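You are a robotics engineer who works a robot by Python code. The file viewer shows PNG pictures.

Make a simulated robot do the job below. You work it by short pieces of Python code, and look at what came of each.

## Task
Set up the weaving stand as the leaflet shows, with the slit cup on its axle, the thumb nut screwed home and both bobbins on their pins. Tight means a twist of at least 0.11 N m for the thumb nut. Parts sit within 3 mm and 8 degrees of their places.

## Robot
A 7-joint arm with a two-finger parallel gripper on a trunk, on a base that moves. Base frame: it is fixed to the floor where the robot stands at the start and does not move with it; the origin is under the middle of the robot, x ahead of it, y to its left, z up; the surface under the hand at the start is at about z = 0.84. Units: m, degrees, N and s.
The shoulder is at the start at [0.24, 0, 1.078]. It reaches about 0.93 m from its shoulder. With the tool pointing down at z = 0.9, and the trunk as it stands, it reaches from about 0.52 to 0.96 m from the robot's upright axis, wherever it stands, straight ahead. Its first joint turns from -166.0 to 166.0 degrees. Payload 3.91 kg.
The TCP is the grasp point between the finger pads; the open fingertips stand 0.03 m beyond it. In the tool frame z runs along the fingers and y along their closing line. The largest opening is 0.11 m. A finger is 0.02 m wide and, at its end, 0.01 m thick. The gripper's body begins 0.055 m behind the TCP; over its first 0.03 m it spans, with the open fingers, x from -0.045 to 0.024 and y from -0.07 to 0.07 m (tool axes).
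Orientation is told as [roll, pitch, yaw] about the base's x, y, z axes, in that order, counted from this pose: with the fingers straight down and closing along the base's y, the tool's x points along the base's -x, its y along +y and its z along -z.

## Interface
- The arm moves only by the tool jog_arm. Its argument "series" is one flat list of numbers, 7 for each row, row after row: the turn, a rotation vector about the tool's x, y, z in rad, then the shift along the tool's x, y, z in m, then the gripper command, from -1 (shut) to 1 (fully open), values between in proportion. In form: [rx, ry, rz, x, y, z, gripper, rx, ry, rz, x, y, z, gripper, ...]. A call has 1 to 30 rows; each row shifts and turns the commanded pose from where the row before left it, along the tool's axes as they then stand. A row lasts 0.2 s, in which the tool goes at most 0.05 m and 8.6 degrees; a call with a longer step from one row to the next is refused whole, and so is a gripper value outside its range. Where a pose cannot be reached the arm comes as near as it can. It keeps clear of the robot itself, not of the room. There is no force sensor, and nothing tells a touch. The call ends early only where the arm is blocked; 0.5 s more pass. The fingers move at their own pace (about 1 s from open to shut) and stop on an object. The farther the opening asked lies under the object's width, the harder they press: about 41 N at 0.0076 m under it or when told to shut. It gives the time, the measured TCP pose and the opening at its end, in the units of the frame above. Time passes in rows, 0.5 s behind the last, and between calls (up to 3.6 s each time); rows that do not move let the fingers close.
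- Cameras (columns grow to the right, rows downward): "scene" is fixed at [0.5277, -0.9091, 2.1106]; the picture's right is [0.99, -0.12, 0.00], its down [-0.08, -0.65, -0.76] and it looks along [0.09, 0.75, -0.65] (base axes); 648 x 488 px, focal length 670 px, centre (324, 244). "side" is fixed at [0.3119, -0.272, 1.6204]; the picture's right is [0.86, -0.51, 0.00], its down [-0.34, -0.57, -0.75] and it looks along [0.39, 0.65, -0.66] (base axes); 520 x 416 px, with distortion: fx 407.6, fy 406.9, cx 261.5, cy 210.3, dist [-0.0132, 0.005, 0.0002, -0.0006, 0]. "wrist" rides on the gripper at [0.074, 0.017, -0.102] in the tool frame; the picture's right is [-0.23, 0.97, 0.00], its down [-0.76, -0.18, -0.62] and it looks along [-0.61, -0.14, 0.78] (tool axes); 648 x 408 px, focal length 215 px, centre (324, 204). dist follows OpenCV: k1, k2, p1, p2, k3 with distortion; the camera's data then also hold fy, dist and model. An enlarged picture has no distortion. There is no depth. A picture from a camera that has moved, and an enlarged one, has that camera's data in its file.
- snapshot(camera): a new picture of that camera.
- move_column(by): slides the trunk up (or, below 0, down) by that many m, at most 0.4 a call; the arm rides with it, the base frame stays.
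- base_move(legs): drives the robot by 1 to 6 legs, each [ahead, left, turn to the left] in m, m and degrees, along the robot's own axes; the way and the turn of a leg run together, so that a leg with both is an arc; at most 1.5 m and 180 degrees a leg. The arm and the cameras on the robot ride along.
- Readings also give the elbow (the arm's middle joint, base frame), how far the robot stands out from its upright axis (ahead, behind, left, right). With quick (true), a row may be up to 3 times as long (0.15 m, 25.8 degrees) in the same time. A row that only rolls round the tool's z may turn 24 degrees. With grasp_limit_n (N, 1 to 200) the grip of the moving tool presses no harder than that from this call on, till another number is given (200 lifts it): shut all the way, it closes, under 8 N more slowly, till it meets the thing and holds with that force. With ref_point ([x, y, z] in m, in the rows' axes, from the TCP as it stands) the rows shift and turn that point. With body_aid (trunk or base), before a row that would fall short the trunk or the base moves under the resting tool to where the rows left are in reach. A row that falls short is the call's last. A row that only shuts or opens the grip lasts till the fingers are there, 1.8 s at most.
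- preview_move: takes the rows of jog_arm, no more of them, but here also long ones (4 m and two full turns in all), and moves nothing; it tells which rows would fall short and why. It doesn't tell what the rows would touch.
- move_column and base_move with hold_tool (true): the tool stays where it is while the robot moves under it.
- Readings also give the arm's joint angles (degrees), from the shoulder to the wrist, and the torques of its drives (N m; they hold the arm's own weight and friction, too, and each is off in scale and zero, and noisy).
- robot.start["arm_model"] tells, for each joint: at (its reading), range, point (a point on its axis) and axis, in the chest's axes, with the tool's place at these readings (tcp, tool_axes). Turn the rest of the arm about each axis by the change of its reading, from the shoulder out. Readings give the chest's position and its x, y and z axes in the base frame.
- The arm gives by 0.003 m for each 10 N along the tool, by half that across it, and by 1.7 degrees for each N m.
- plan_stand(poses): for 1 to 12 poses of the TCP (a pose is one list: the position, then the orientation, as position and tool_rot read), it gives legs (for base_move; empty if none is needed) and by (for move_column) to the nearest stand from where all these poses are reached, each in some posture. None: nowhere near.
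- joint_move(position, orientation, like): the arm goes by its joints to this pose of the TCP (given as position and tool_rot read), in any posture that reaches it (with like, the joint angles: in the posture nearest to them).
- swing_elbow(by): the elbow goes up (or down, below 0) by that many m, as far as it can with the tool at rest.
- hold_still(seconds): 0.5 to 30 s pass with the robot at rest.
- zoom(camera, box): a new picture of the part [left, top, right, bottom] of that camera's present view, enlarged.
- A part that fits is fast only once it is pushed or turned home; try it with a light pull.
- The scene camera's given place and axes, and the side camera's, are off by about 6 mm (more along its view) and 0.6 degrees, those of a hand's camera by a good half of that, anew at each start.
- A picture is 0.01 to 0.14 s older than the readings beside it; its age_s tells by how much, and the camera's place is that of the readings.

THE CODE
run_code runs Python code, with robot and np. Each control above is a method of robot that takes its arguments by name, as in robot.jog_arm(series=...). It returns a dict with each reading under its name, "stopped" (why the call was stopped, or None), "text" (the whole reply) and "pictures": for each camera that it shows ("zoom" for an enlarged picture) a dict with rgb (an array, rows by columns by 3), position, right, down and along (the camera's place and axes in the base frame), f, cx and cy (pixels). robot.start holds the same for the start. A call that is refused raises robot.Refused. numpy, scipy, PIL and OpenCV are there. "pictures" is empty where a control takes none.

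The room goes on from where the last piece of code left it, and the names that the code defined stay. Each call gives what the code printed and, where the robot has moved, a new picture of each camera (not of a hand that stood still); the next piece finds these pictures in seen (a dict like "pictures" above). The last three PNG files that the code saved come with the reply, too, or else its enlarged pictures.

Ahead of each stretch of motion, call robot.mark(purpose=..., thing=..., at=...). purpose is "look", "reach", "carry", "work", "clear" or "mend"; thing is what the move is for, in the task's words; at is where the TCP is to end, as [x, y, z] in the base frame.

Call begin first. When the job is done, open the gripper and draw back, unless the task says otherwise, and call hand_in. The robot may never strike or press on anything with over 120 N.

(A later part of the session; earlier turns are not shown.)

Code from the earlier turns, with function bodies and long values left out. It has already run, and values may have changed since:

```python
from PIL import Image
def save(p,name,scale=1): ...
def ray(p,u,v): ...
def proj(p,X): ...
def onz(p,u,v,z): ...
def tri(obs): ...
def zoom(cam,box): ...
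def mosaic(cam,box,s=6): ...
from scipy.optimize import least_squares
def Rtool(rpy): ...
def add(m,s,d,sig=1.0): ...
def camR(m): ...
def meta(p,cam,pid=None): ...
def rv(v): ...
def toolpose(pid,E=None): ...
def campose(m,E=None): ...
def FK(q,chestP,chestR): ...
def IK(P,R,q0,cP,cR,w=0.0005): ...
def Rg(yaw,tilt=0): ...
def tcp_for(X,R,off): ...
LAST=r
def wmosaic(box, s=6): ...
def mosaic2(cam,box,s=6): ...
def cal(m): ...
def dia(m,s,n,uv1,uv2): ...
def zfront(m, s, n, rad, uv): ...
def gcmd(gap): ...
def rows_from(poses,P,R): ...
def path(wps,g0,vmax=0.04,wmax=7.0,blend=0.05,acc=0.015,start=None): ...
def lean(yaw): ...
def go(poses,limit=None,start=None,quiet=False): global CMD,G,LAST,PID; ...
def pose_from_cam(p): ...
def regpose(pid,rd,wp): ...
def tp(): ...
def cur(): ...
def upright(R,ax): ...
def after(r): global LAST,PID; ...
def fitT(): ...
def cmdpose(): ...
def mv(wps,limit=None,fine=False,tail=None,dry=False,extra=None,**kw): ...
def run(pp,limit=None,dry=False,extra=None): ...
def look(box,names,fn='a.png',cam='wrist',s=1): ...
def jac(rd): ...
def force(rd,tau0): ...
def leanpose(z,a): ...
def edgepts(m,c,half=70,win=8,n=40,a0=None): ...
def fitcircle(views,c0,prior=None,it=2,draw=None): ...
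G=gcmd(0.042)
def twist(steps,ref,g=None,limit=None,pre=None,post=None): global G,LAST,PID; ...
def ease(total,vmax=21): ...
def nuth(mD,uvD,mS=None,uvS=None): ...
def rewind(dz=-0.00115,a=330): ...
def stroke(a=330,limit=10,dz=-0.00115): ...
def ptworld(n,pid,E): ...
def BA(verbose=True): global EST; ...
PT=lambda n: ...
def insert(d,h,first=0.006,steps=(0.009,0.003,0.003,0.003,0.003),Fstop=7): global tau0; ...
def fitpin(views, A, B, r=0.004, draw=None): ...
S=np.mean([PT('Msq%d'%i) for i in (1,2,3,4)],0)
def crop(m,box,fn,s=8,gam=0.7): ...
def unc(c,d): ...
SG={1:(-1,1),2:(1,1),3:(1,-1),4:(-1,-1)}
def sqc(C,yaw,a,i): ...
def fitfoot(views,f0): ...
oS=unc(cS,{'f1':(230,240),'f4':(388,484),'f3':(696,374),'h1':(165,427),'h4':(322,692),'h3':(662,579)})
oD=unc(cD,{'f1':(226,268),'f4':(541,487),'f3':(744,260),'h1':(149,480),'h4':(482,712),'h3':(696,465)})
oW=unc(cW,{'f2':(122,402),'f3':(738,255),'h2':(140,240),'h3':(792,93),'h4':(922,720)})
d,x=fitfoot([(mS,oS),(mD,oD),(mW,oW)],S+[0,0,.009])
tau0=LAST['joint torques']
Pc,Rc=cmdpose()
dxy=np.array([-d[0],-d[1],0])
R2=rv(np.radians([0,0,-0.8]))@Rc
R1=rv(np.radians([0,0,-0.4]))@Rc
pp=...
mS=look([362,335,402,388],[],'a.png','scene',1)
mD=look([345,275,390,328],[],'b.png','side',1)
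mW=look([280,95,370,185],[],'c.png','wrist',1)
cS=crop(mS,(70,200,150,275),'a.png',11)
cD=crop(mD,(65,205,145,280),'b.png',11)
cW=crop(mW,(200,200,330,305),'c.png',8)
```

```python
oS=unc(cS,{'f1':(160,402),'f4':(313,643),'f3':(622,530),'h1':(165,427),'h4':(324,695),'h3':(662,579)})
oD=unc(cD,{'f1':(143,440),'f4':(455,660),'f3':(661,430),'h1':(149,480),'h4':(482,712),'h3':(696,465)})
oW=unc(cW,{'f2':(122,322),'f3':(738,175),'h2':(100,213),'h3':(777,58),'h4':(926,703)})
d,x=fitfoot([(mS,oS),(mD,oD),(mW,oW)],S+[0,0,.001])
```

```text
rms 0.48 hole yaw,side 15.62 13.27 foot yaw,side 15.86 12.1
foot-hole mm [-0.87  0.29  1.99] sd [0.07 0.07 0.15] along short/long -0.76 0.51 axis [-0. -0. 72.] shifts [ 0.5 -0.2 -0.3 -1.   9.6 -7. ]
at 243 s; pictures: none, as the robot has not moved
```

```python
Pc,Rc=cmdpose(); dxy=np.array([0.00055,-0.00035,0])
pp=[(Pc+dxy*.6+[0,0,-0.0003],Rc,G),(Pc+dxy+[0,0,-0.0008],Rc,G),(Pc+dxy+[0,0,-0.002],Rc,G),(Pc+dxy+[0,0,-0.0035],Rc,G),(Pc+dxy+[0,0,-0.005],Rc,G)]
r=run(pp); F,e=force(LAST,tau0); print(F,e)
if F[2]<3:
    Pc,Rc=cmdpose()
    r=run([(Pc+[0,0,-s_],Rc,G) for s_ in (0.002,0.005,0.008,0.011,0.013,0.0145)]); print(force(LAST,tau0))
mS=look([362,335,402,388],[],'a.png','scene',3); mD=look([345,275,390,328],[],'b.png','side',3); mW=look([200,95,400,300],[],'c.png','wrist',0.8)
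```

```text
pid 85 t 244.8 pos [0.7594, 0.0485, 0.9519] [0.1, 0.0, -164.7] gap 0.0109 err mm [ 0.2  0.4 -0.5] deg [ 0.14 -0.04 -0.01] 
  q [93.8, 93.4, -92.9, 99.9, -87.2, 86.6, 5.2] tau [0.96, 14.42, 8.13, 0.39, 0.23, -0.1, -0.08] elbow [0.4117, -0.043, 1.1761] chest z 1.1558
[ 0.1 -0.6  2.4] [ 0.71  0.07 -0.06 -0.11  0.11 -0.07 -0.13]
pid 86 t 246.0 pos [0.7588, 0.0481, 0.9374] [0.1, 0.4, -164.7] gap 0.0109 err mm [-1.  -0.9  0.1] deg [ 0.28 -0.46  0.  ] 
  q [94.0, 92.4, -93.9, 100.1, -88.4, 85.4, 5.1] tau [0.56, 13.88, 5.91, 0.09, 0.16, 0.46, 0.01] elbow [0.4092, -0.046, 1.1714] chest z 1.1559
(array([2. , 0. , 5.6]), array([-0.45,  0.55, -0.47, -0.42,  0.02,  0.02, -0.04]))
at 246 s; pictures: scene, wrist, side, a.png, b.png, c.png
```

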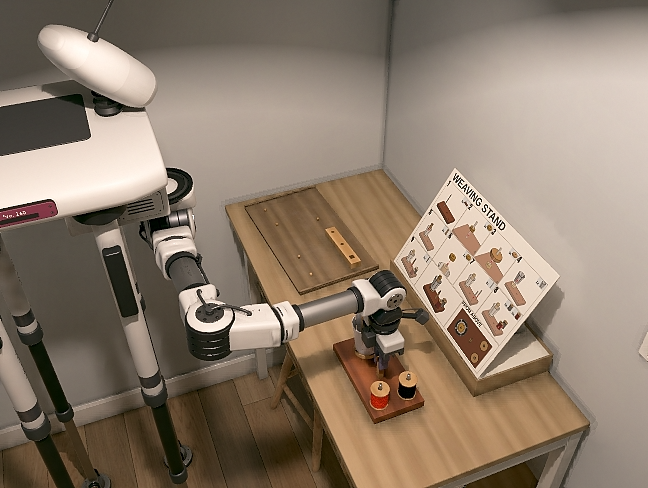

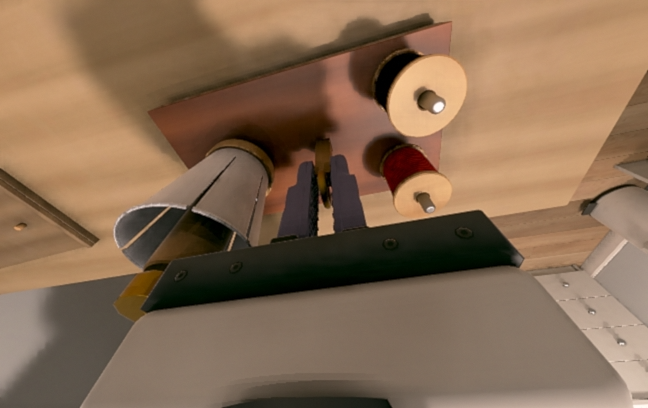

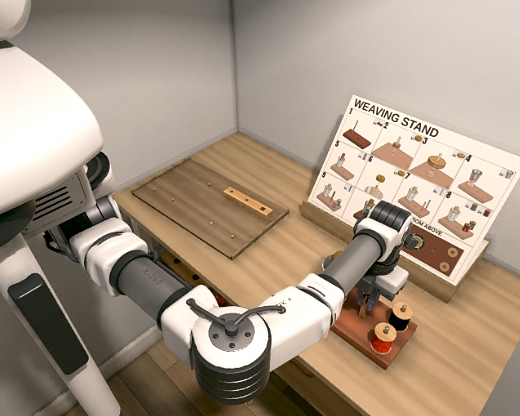

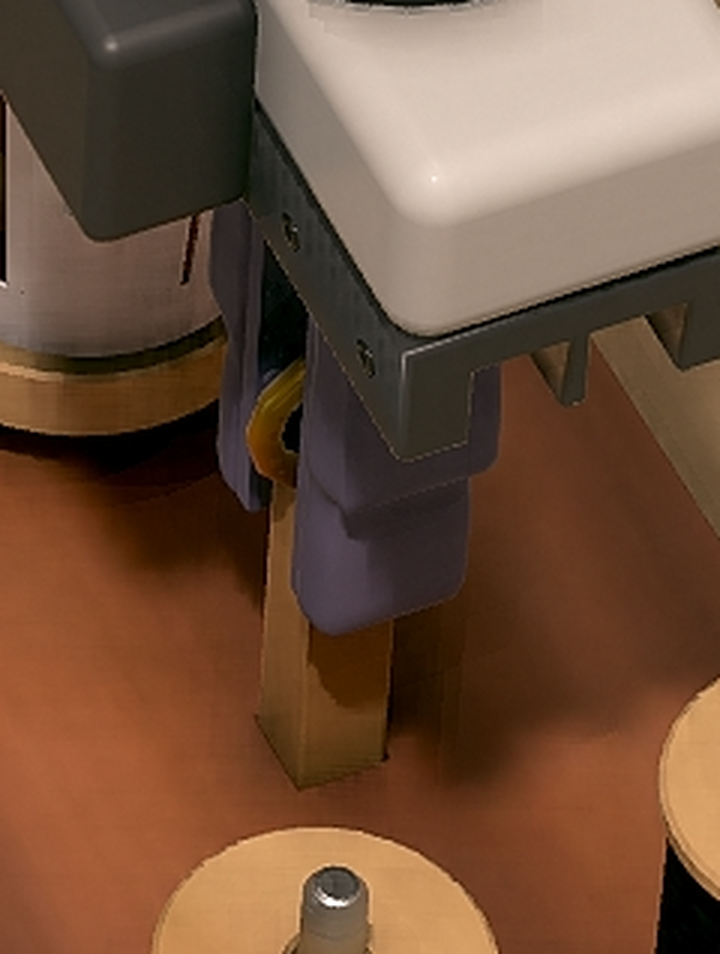

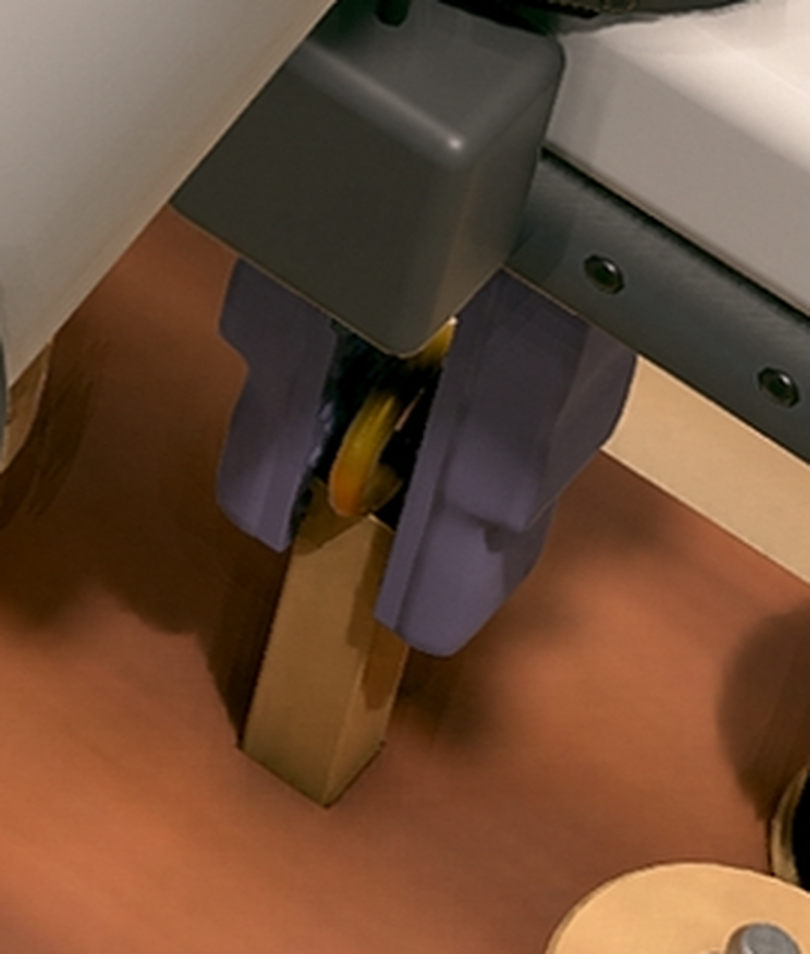

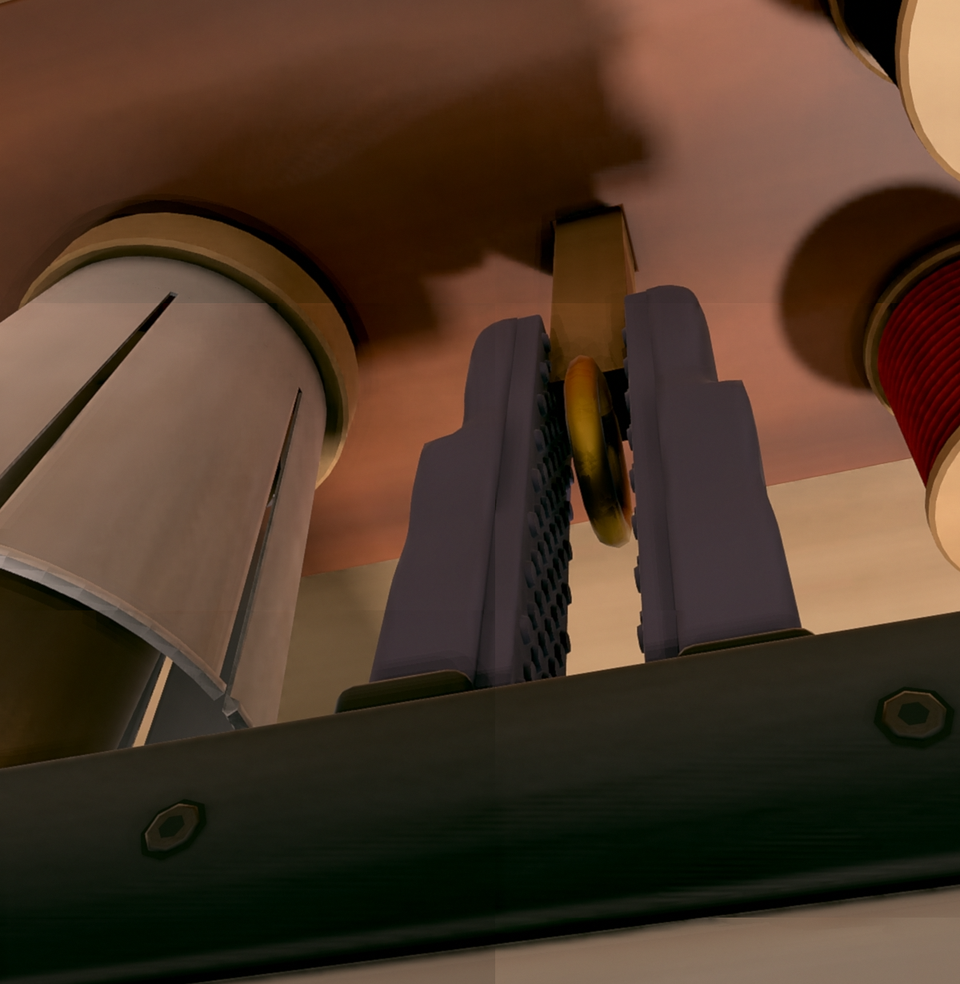

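```python
def T2(a,b): 
    X=tri([(cal(mS),a[0]/3,a[1]/3),(cal(mD),b[0]/3,b[1]/3)]); return X[0] if isinstance(X,tuple) else X
A83=T2((323,74),(665,95)); A86=T2((290,233),(603,273)); print((A86-A83)*1000,'depth',-(A86-A83)[2]*1000-9.8)
for q in ((314,480),(387,528)):
    p=cal(mD); zs=np.linspace(.91,.93,201); i=1 if q[0]<350 else 4
    e=[np.linalg.norm(proj(p,sqc(np.array([S[0],S[1],z]),np.radians(15.8),.012,i))*3-q) for z in zs]; print('shank top z',zs[np.argmin(e)].round(4),min(e).round(1))
```

```text
[ -2.80451967  -1.10151456 -26.53772964] depth 16.737729644556584
shank top z 0.9186 0.9
shank top z 0.9198 17.8
at 246 s; pictures: none, as the robot has not moved
```

```python
Pc,Rc=cmdpose()
robot.mark(purpose='work',thing='eye post',at=(Pc+[0,0,-0.001]).tolist())
r=run([(Pc+[0.0003,0,-0.0012],Rc,G),(Pc+[0.0006,0,-0.0024],Rc,G),(Pc+[0.0006,0,-0.0035],Rc,G)]); print(force(LAST,tau0))
mS=look([362,335,402,388],[],'a.png','scene',3); mD=look([345,275,390,328],[],'b.png','side',3)
```

```text
pid 87 t 246.8 pos [0.7591, 0.0479, 0.9373] [-0.2, 0.2, -164.8] gap 0.0109 err mm [-1.  -2.2  5.1] deg [ 0.49 -0.16  0.  ] 
  q [93.8, 92.3, -93.9, 99.7, -88.2, 85.5, 4.9] tau [1.46, 11.62, 4.51, -0.8, -0.37, 0.04, -0.07] elbow [0.4105, -0.043, 1.1684] chest z 1.157
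(array([-0.4,  1.8, 11.9]), array([ 0.27, -0.15,  0.11, -0.48,  0.08, -0.02, -0.12]))
at 247 s; pictures: scene, wrist, side, a.png, b.png
```

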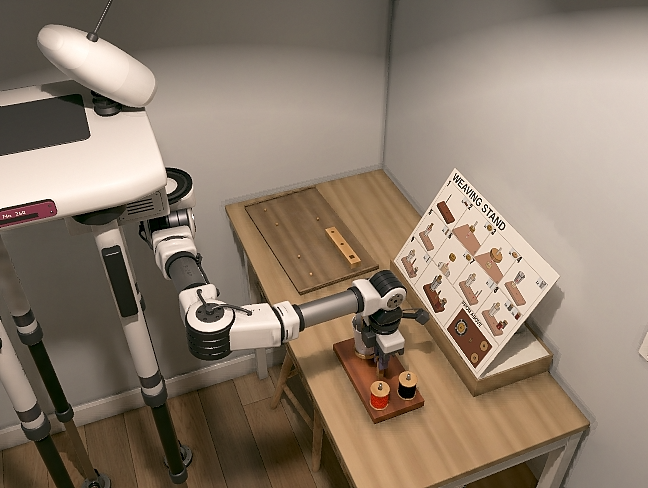

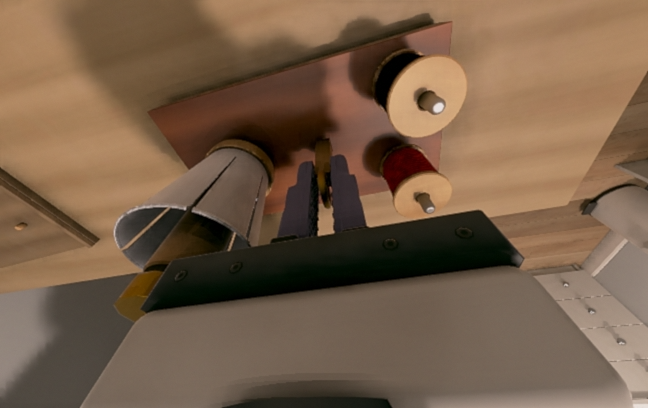

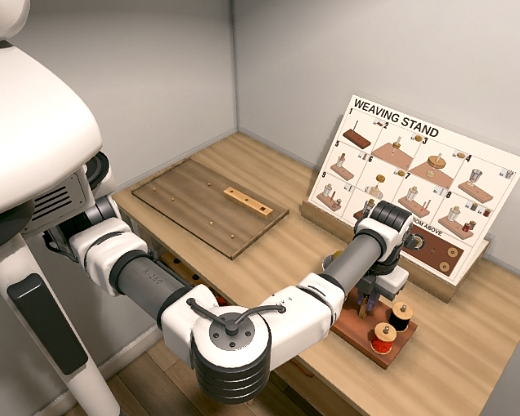

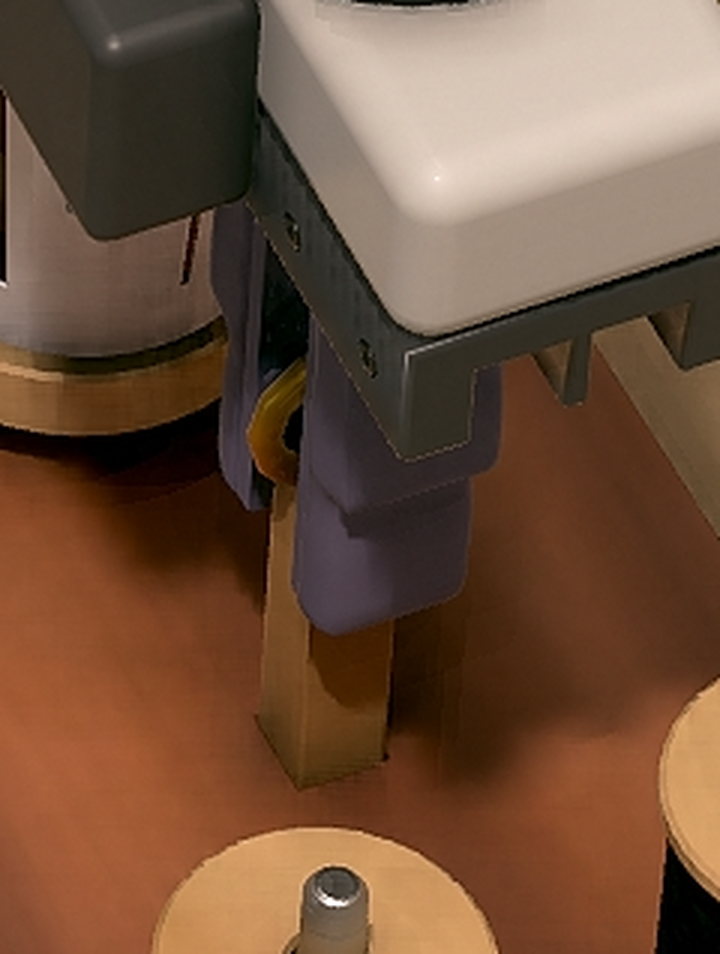

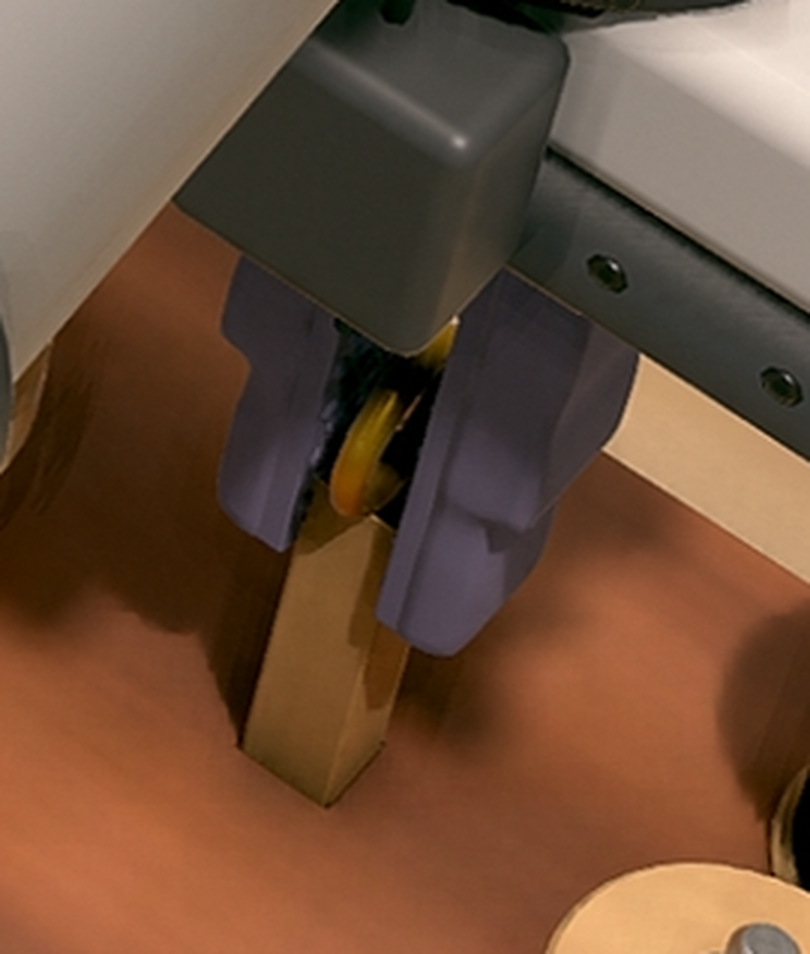

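```python
Pc,Rc=cmdpose(); Pe=np.array([0.64,-0.06,1.11])
robot.mark(purpose='clear',thing='eye post',at=Pe.tolist())
g1=gcmd(0.021); P1=Pc+[0,0,0.005]
r=run([(Pc+[0,0,0.003],Rc,G),(P1,Rc,G),(P1,Rc,g1)])
pp=path([(P1+[0,0,0.04],Rc,g1,0.02),([P1[0],P1[1],1.10],Rc,g1,0.035),(Pe,Rc,g1)],g1,start=cmdpose(),blend=[0.005,0.04])
pp=[(p,R,1.0 if p[2]>1.085 else g1) for p,R,g in pp]; print([(p.round(3),round(g,2)) for p,R,g in pp])
if abs(r['finger_gap']-0.021)<0.003: r=run(pp)
mS=look([325,300,435,430],['topF','topN'],'a.png','scene',1.4); mD=look([292,242,425,375],['topF','topN'],'b.png','side',1.3)
```

```text
pid 88 t 247.9 pos [0.7589, 0.0492, 0.9363] [-0.2, 0.1, -164.8] gap 0.0209 err mm [ 0.5 -0.9 -2.9] deg [ 0.31  0.03 -0.09] 
  q [93.8, 92.3, -94.0, 99.8, -88.2, 85.6, 5.0] tau [0.92, 15.6, 8.27, -0.13, -0.01, -0.02, -0.07] elbow [0.4105, -0.043, 1.1684] chest z 1.1567
[(array([0.761, 0.048, 0.946]), -0.62), (array([0.761, 0.048, 0.964]), -0.62), (array([0.761, 0.048, 0.983]), -0.62), (array([0.761, 0.048, 1.011]), -0.62), (array([0.761, 0.048, 1.044]), -0.62), (array([0.759, 0.046, 1.077]), -0.62), (array([0.742, 0.031, 1.1  ]), 1.0), (array([0.714, 0.006, 1.104]), 1.0), (array([ 0.686, -0.019,  1.106]), 1.0), (array([ 0.661, -0.041,  1.108]), 1.0), (array([ 0.646, -0.055,  1.11 ]), 1.0), (array([ 0.64, -0.06,  1.11]), 1.0)]
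pid 89 t 250.8 pos [0.6355, -0.0609, 1.1085] [-0.1, 0.1, -164.8] gap 0.11 err mm [-4.6 -0.3 -2.4] deg [ 0.28 -0.07 -0.07] 
  q [114.7, 102.6, -77.2, 100.9, -74.8, 99.7, -11.9] tau [0.48, 13.79, 8.21, -1.43, -0.06, -0.12, -0.05] elbow [0.2817, -0.0459, 1.2458] chest z 1.1568
  topF [703.2 625.4]
  topN [469.9 707.6]
  topF [880.9 500.9]
  topN [748.7 668.2]
at 251 s; pictures: scene, wrist, side, a.png, b.png
```

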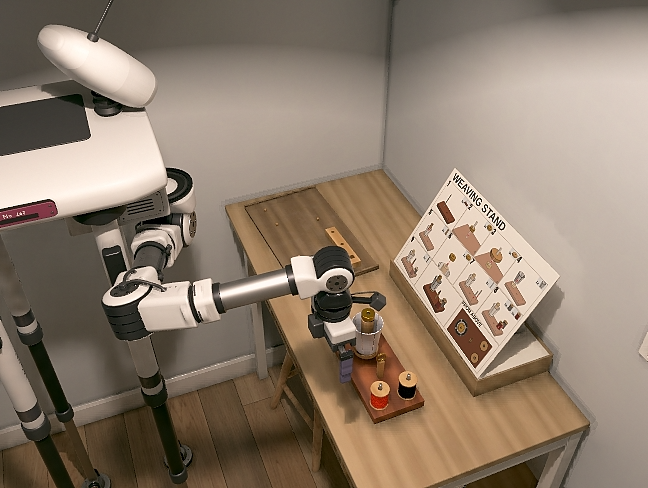

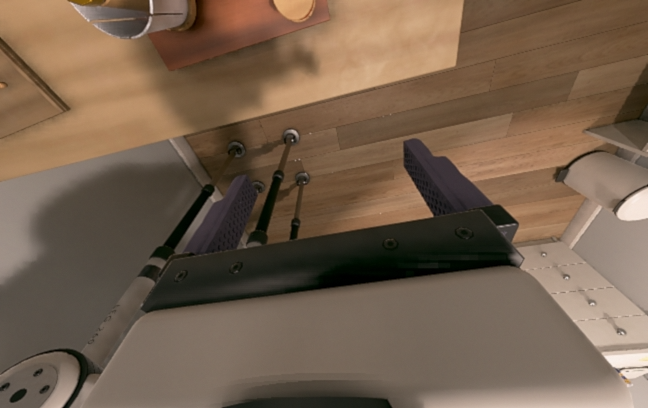

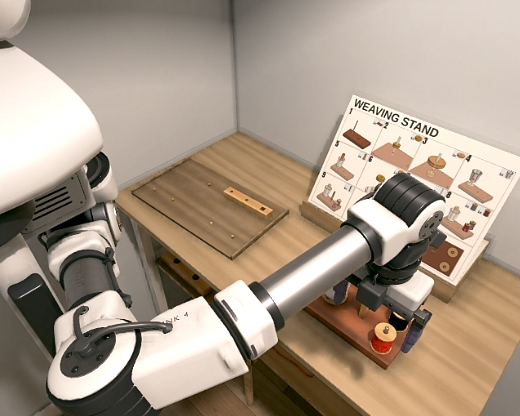

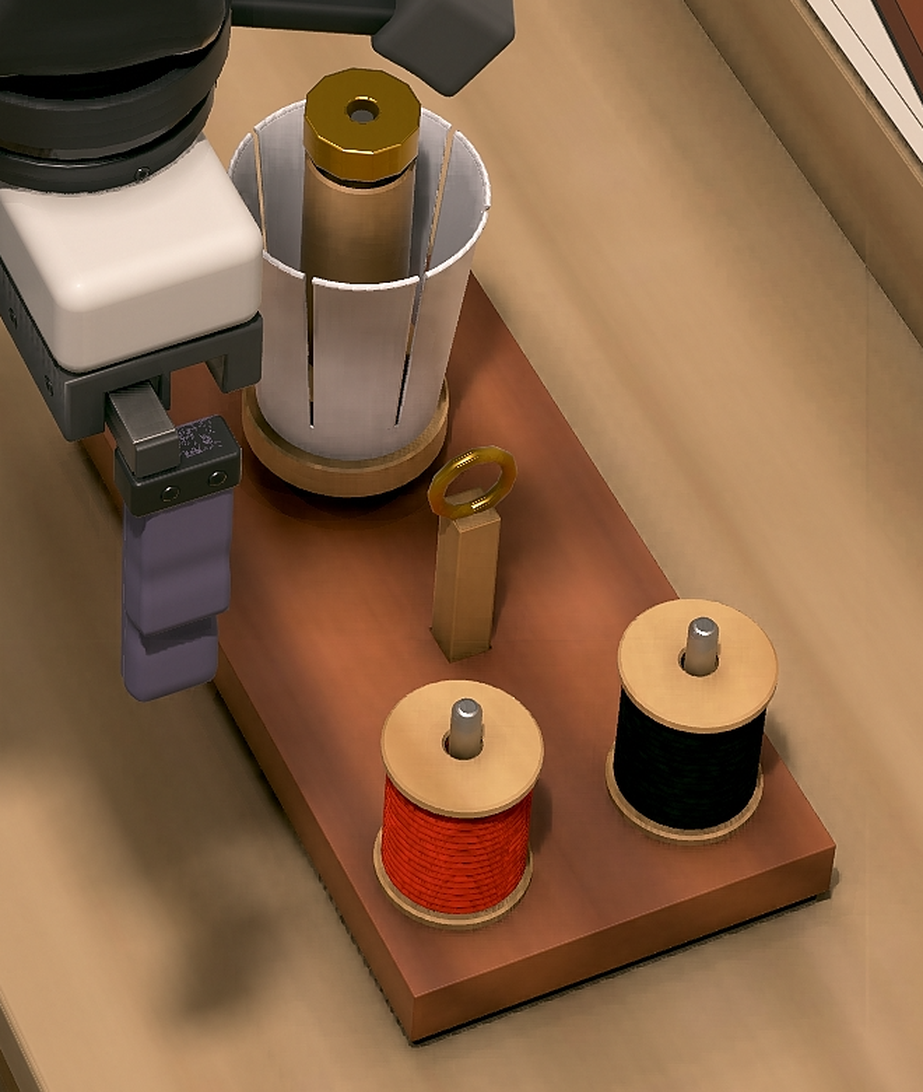

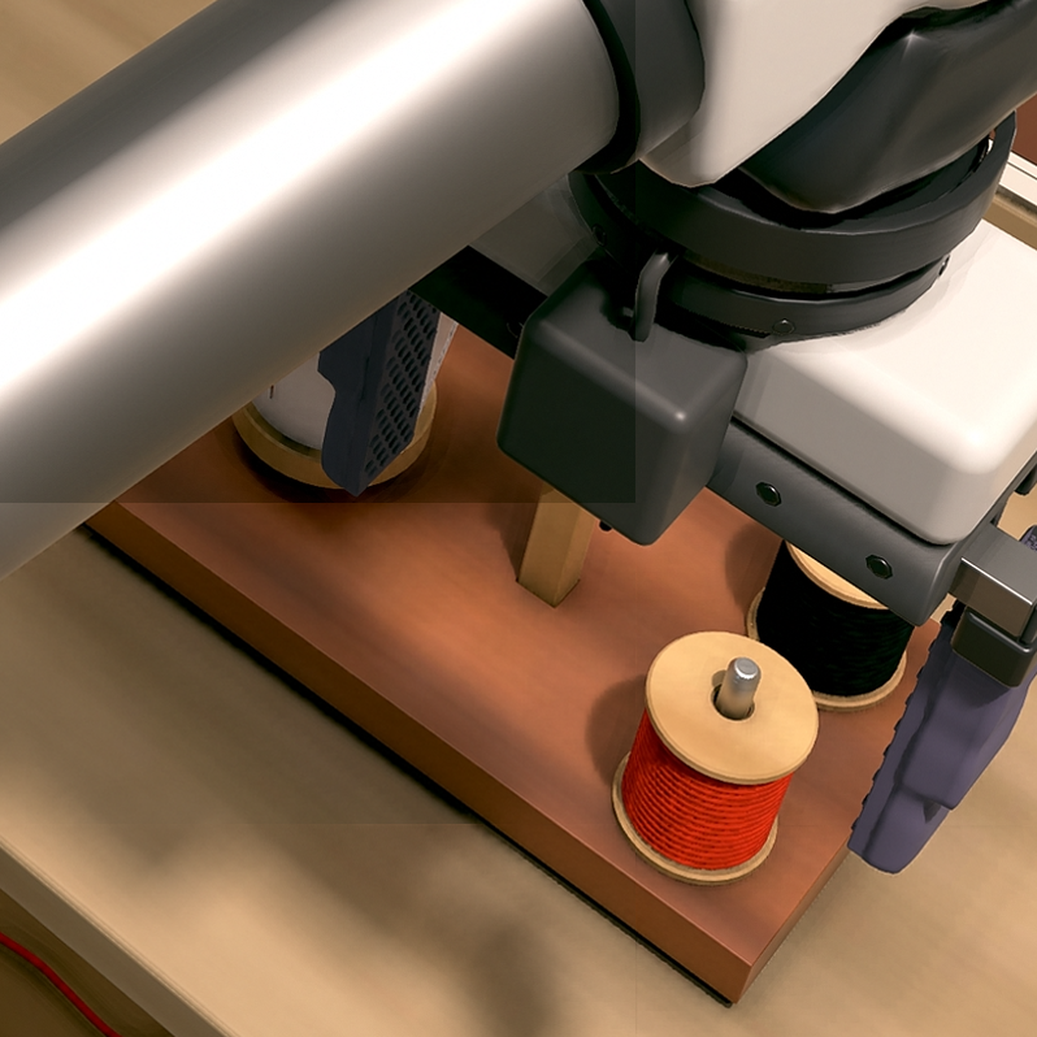

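```python
p=cal(mS)
for i,q in ((4,(458,530)),(3,(500,516)),(1,(437,499))):
    X=onz(p,q[0]/1.4,q[1]/1.4,0.9186); print('post corner',i,((X-sqc(np.array([S[0],S[1],.9186]),np.radians(15.8),.012,i))*1000).round(1))
print('red top',((onz(p,463/1.4,745/1.4,0.9170)-PT('Mhn'))*1000).round(1),'black top',((onz(p,699/1.4,662/1.4,0.9170)-PT('Mhf'))*1000).round(1))
print('plate corners',((onz(p,415/1.4,996/1.4,0.865)-PT('McNR'))*1000).round(1),((onz(p,835/1.4,846/1.4,0.865)-PT('McFR'))*1000).round(1))
a=look([352,302,388,340],[],'a.png','scene',4)
b=look([432,272,456,298],[],'b.png','scene',5)
c=look([240,180,385,300],[],'c.png','scene',1.1)
```

```text
post corner 4 [-0.3  1.9  0. ]
post corner 3 [0.2 2.  0. ]
post corner 1 [-0.7  1.4  0. ]
red top [-0.9 -0.2 52. ] black top [-0.4  0.1 52. ]
plate corners [-0.1  0.3  0. ] [-0.4 -0.4  0. ]
at 251 s; pictures: a.png, b.png, c.png
```

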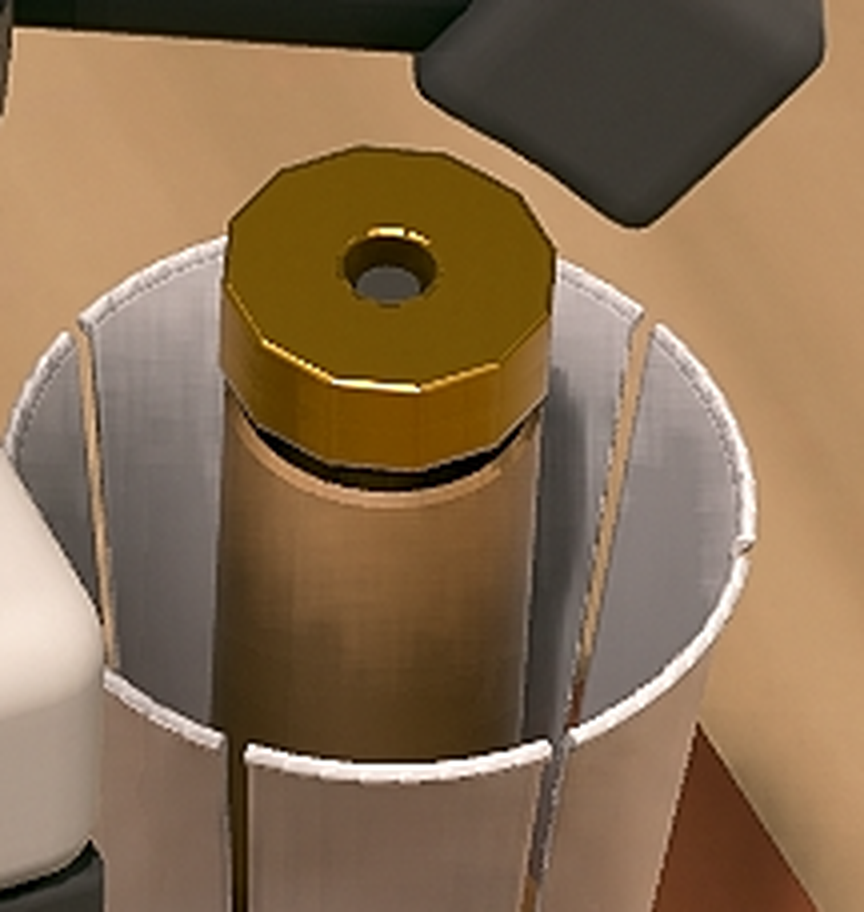

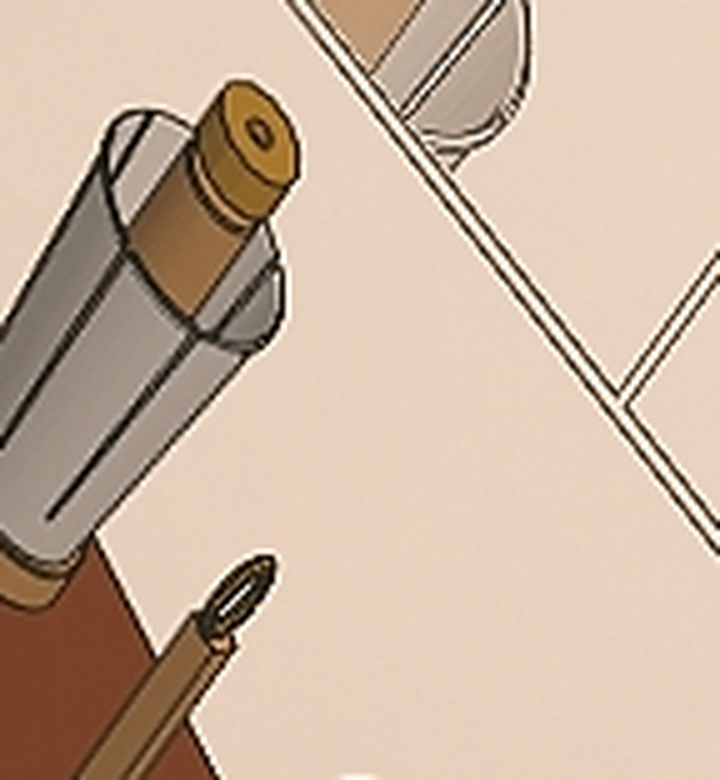

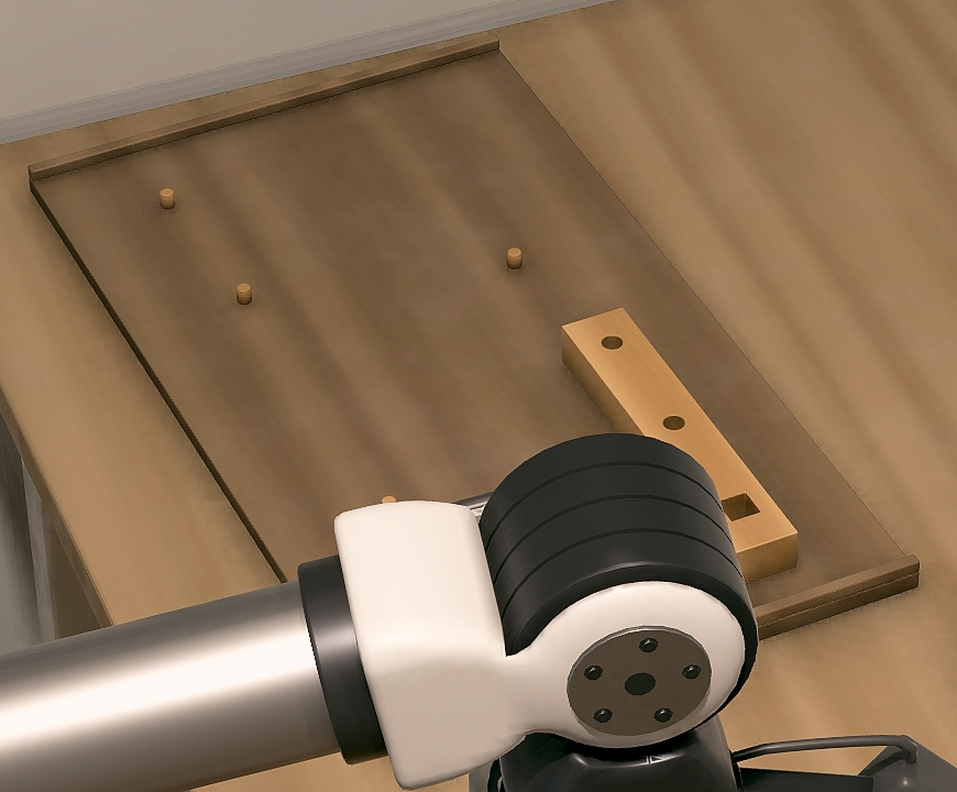

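```python
a=look([370,350,392,383],[],'a.png','scene',5)
p=cal(a)
for z in (0.865,0.9186,0.9205):
    print(z,[(i,(proj(p,sqc(np.array([S[0],S[1],z]),np.radians(15.8),.012,i))*5).round(0)) for i in (1,2,3,4)])
```

```text
0.865 [(1, array([191., 746.])), (2, array([332., 698.])), (3, array([401., 814.])), (4, array([259., 862.]))]
0.9186 [(1, array([224., 296.])), (2, array([367., 248.])), (3, array([438., 364.])), (4, array([294., 412.]))]
0.9205 [(1, array([225., 280.])), (2, array([369., 232.])), (3, array([439., 347.])), (4, array([295., 396.]))]
at 251 s; pictures: a.png
```

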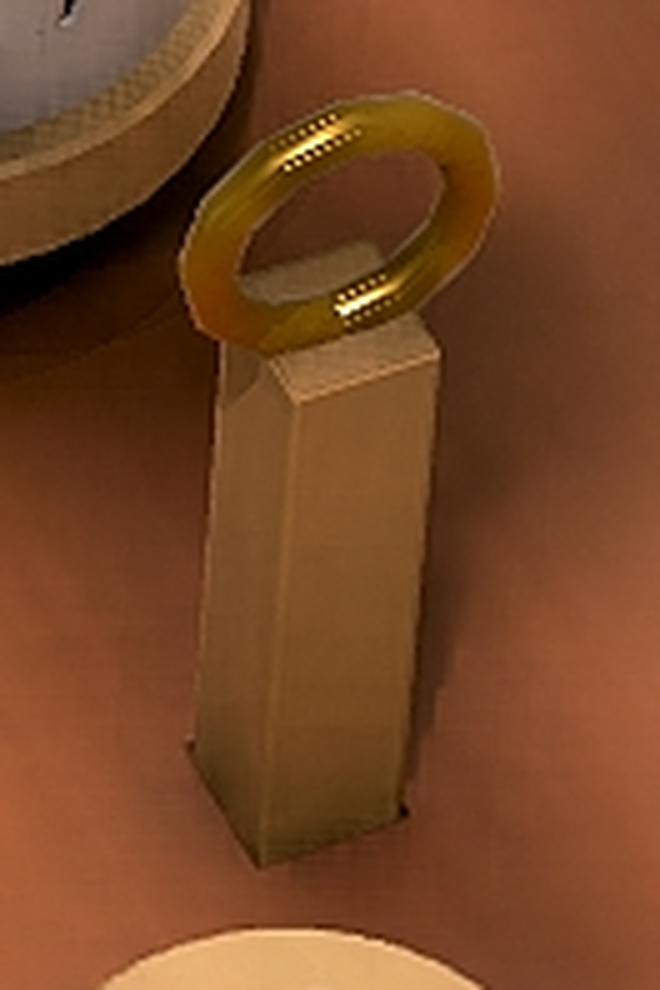

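Request:
hand_in()

```text
Handed in.
```

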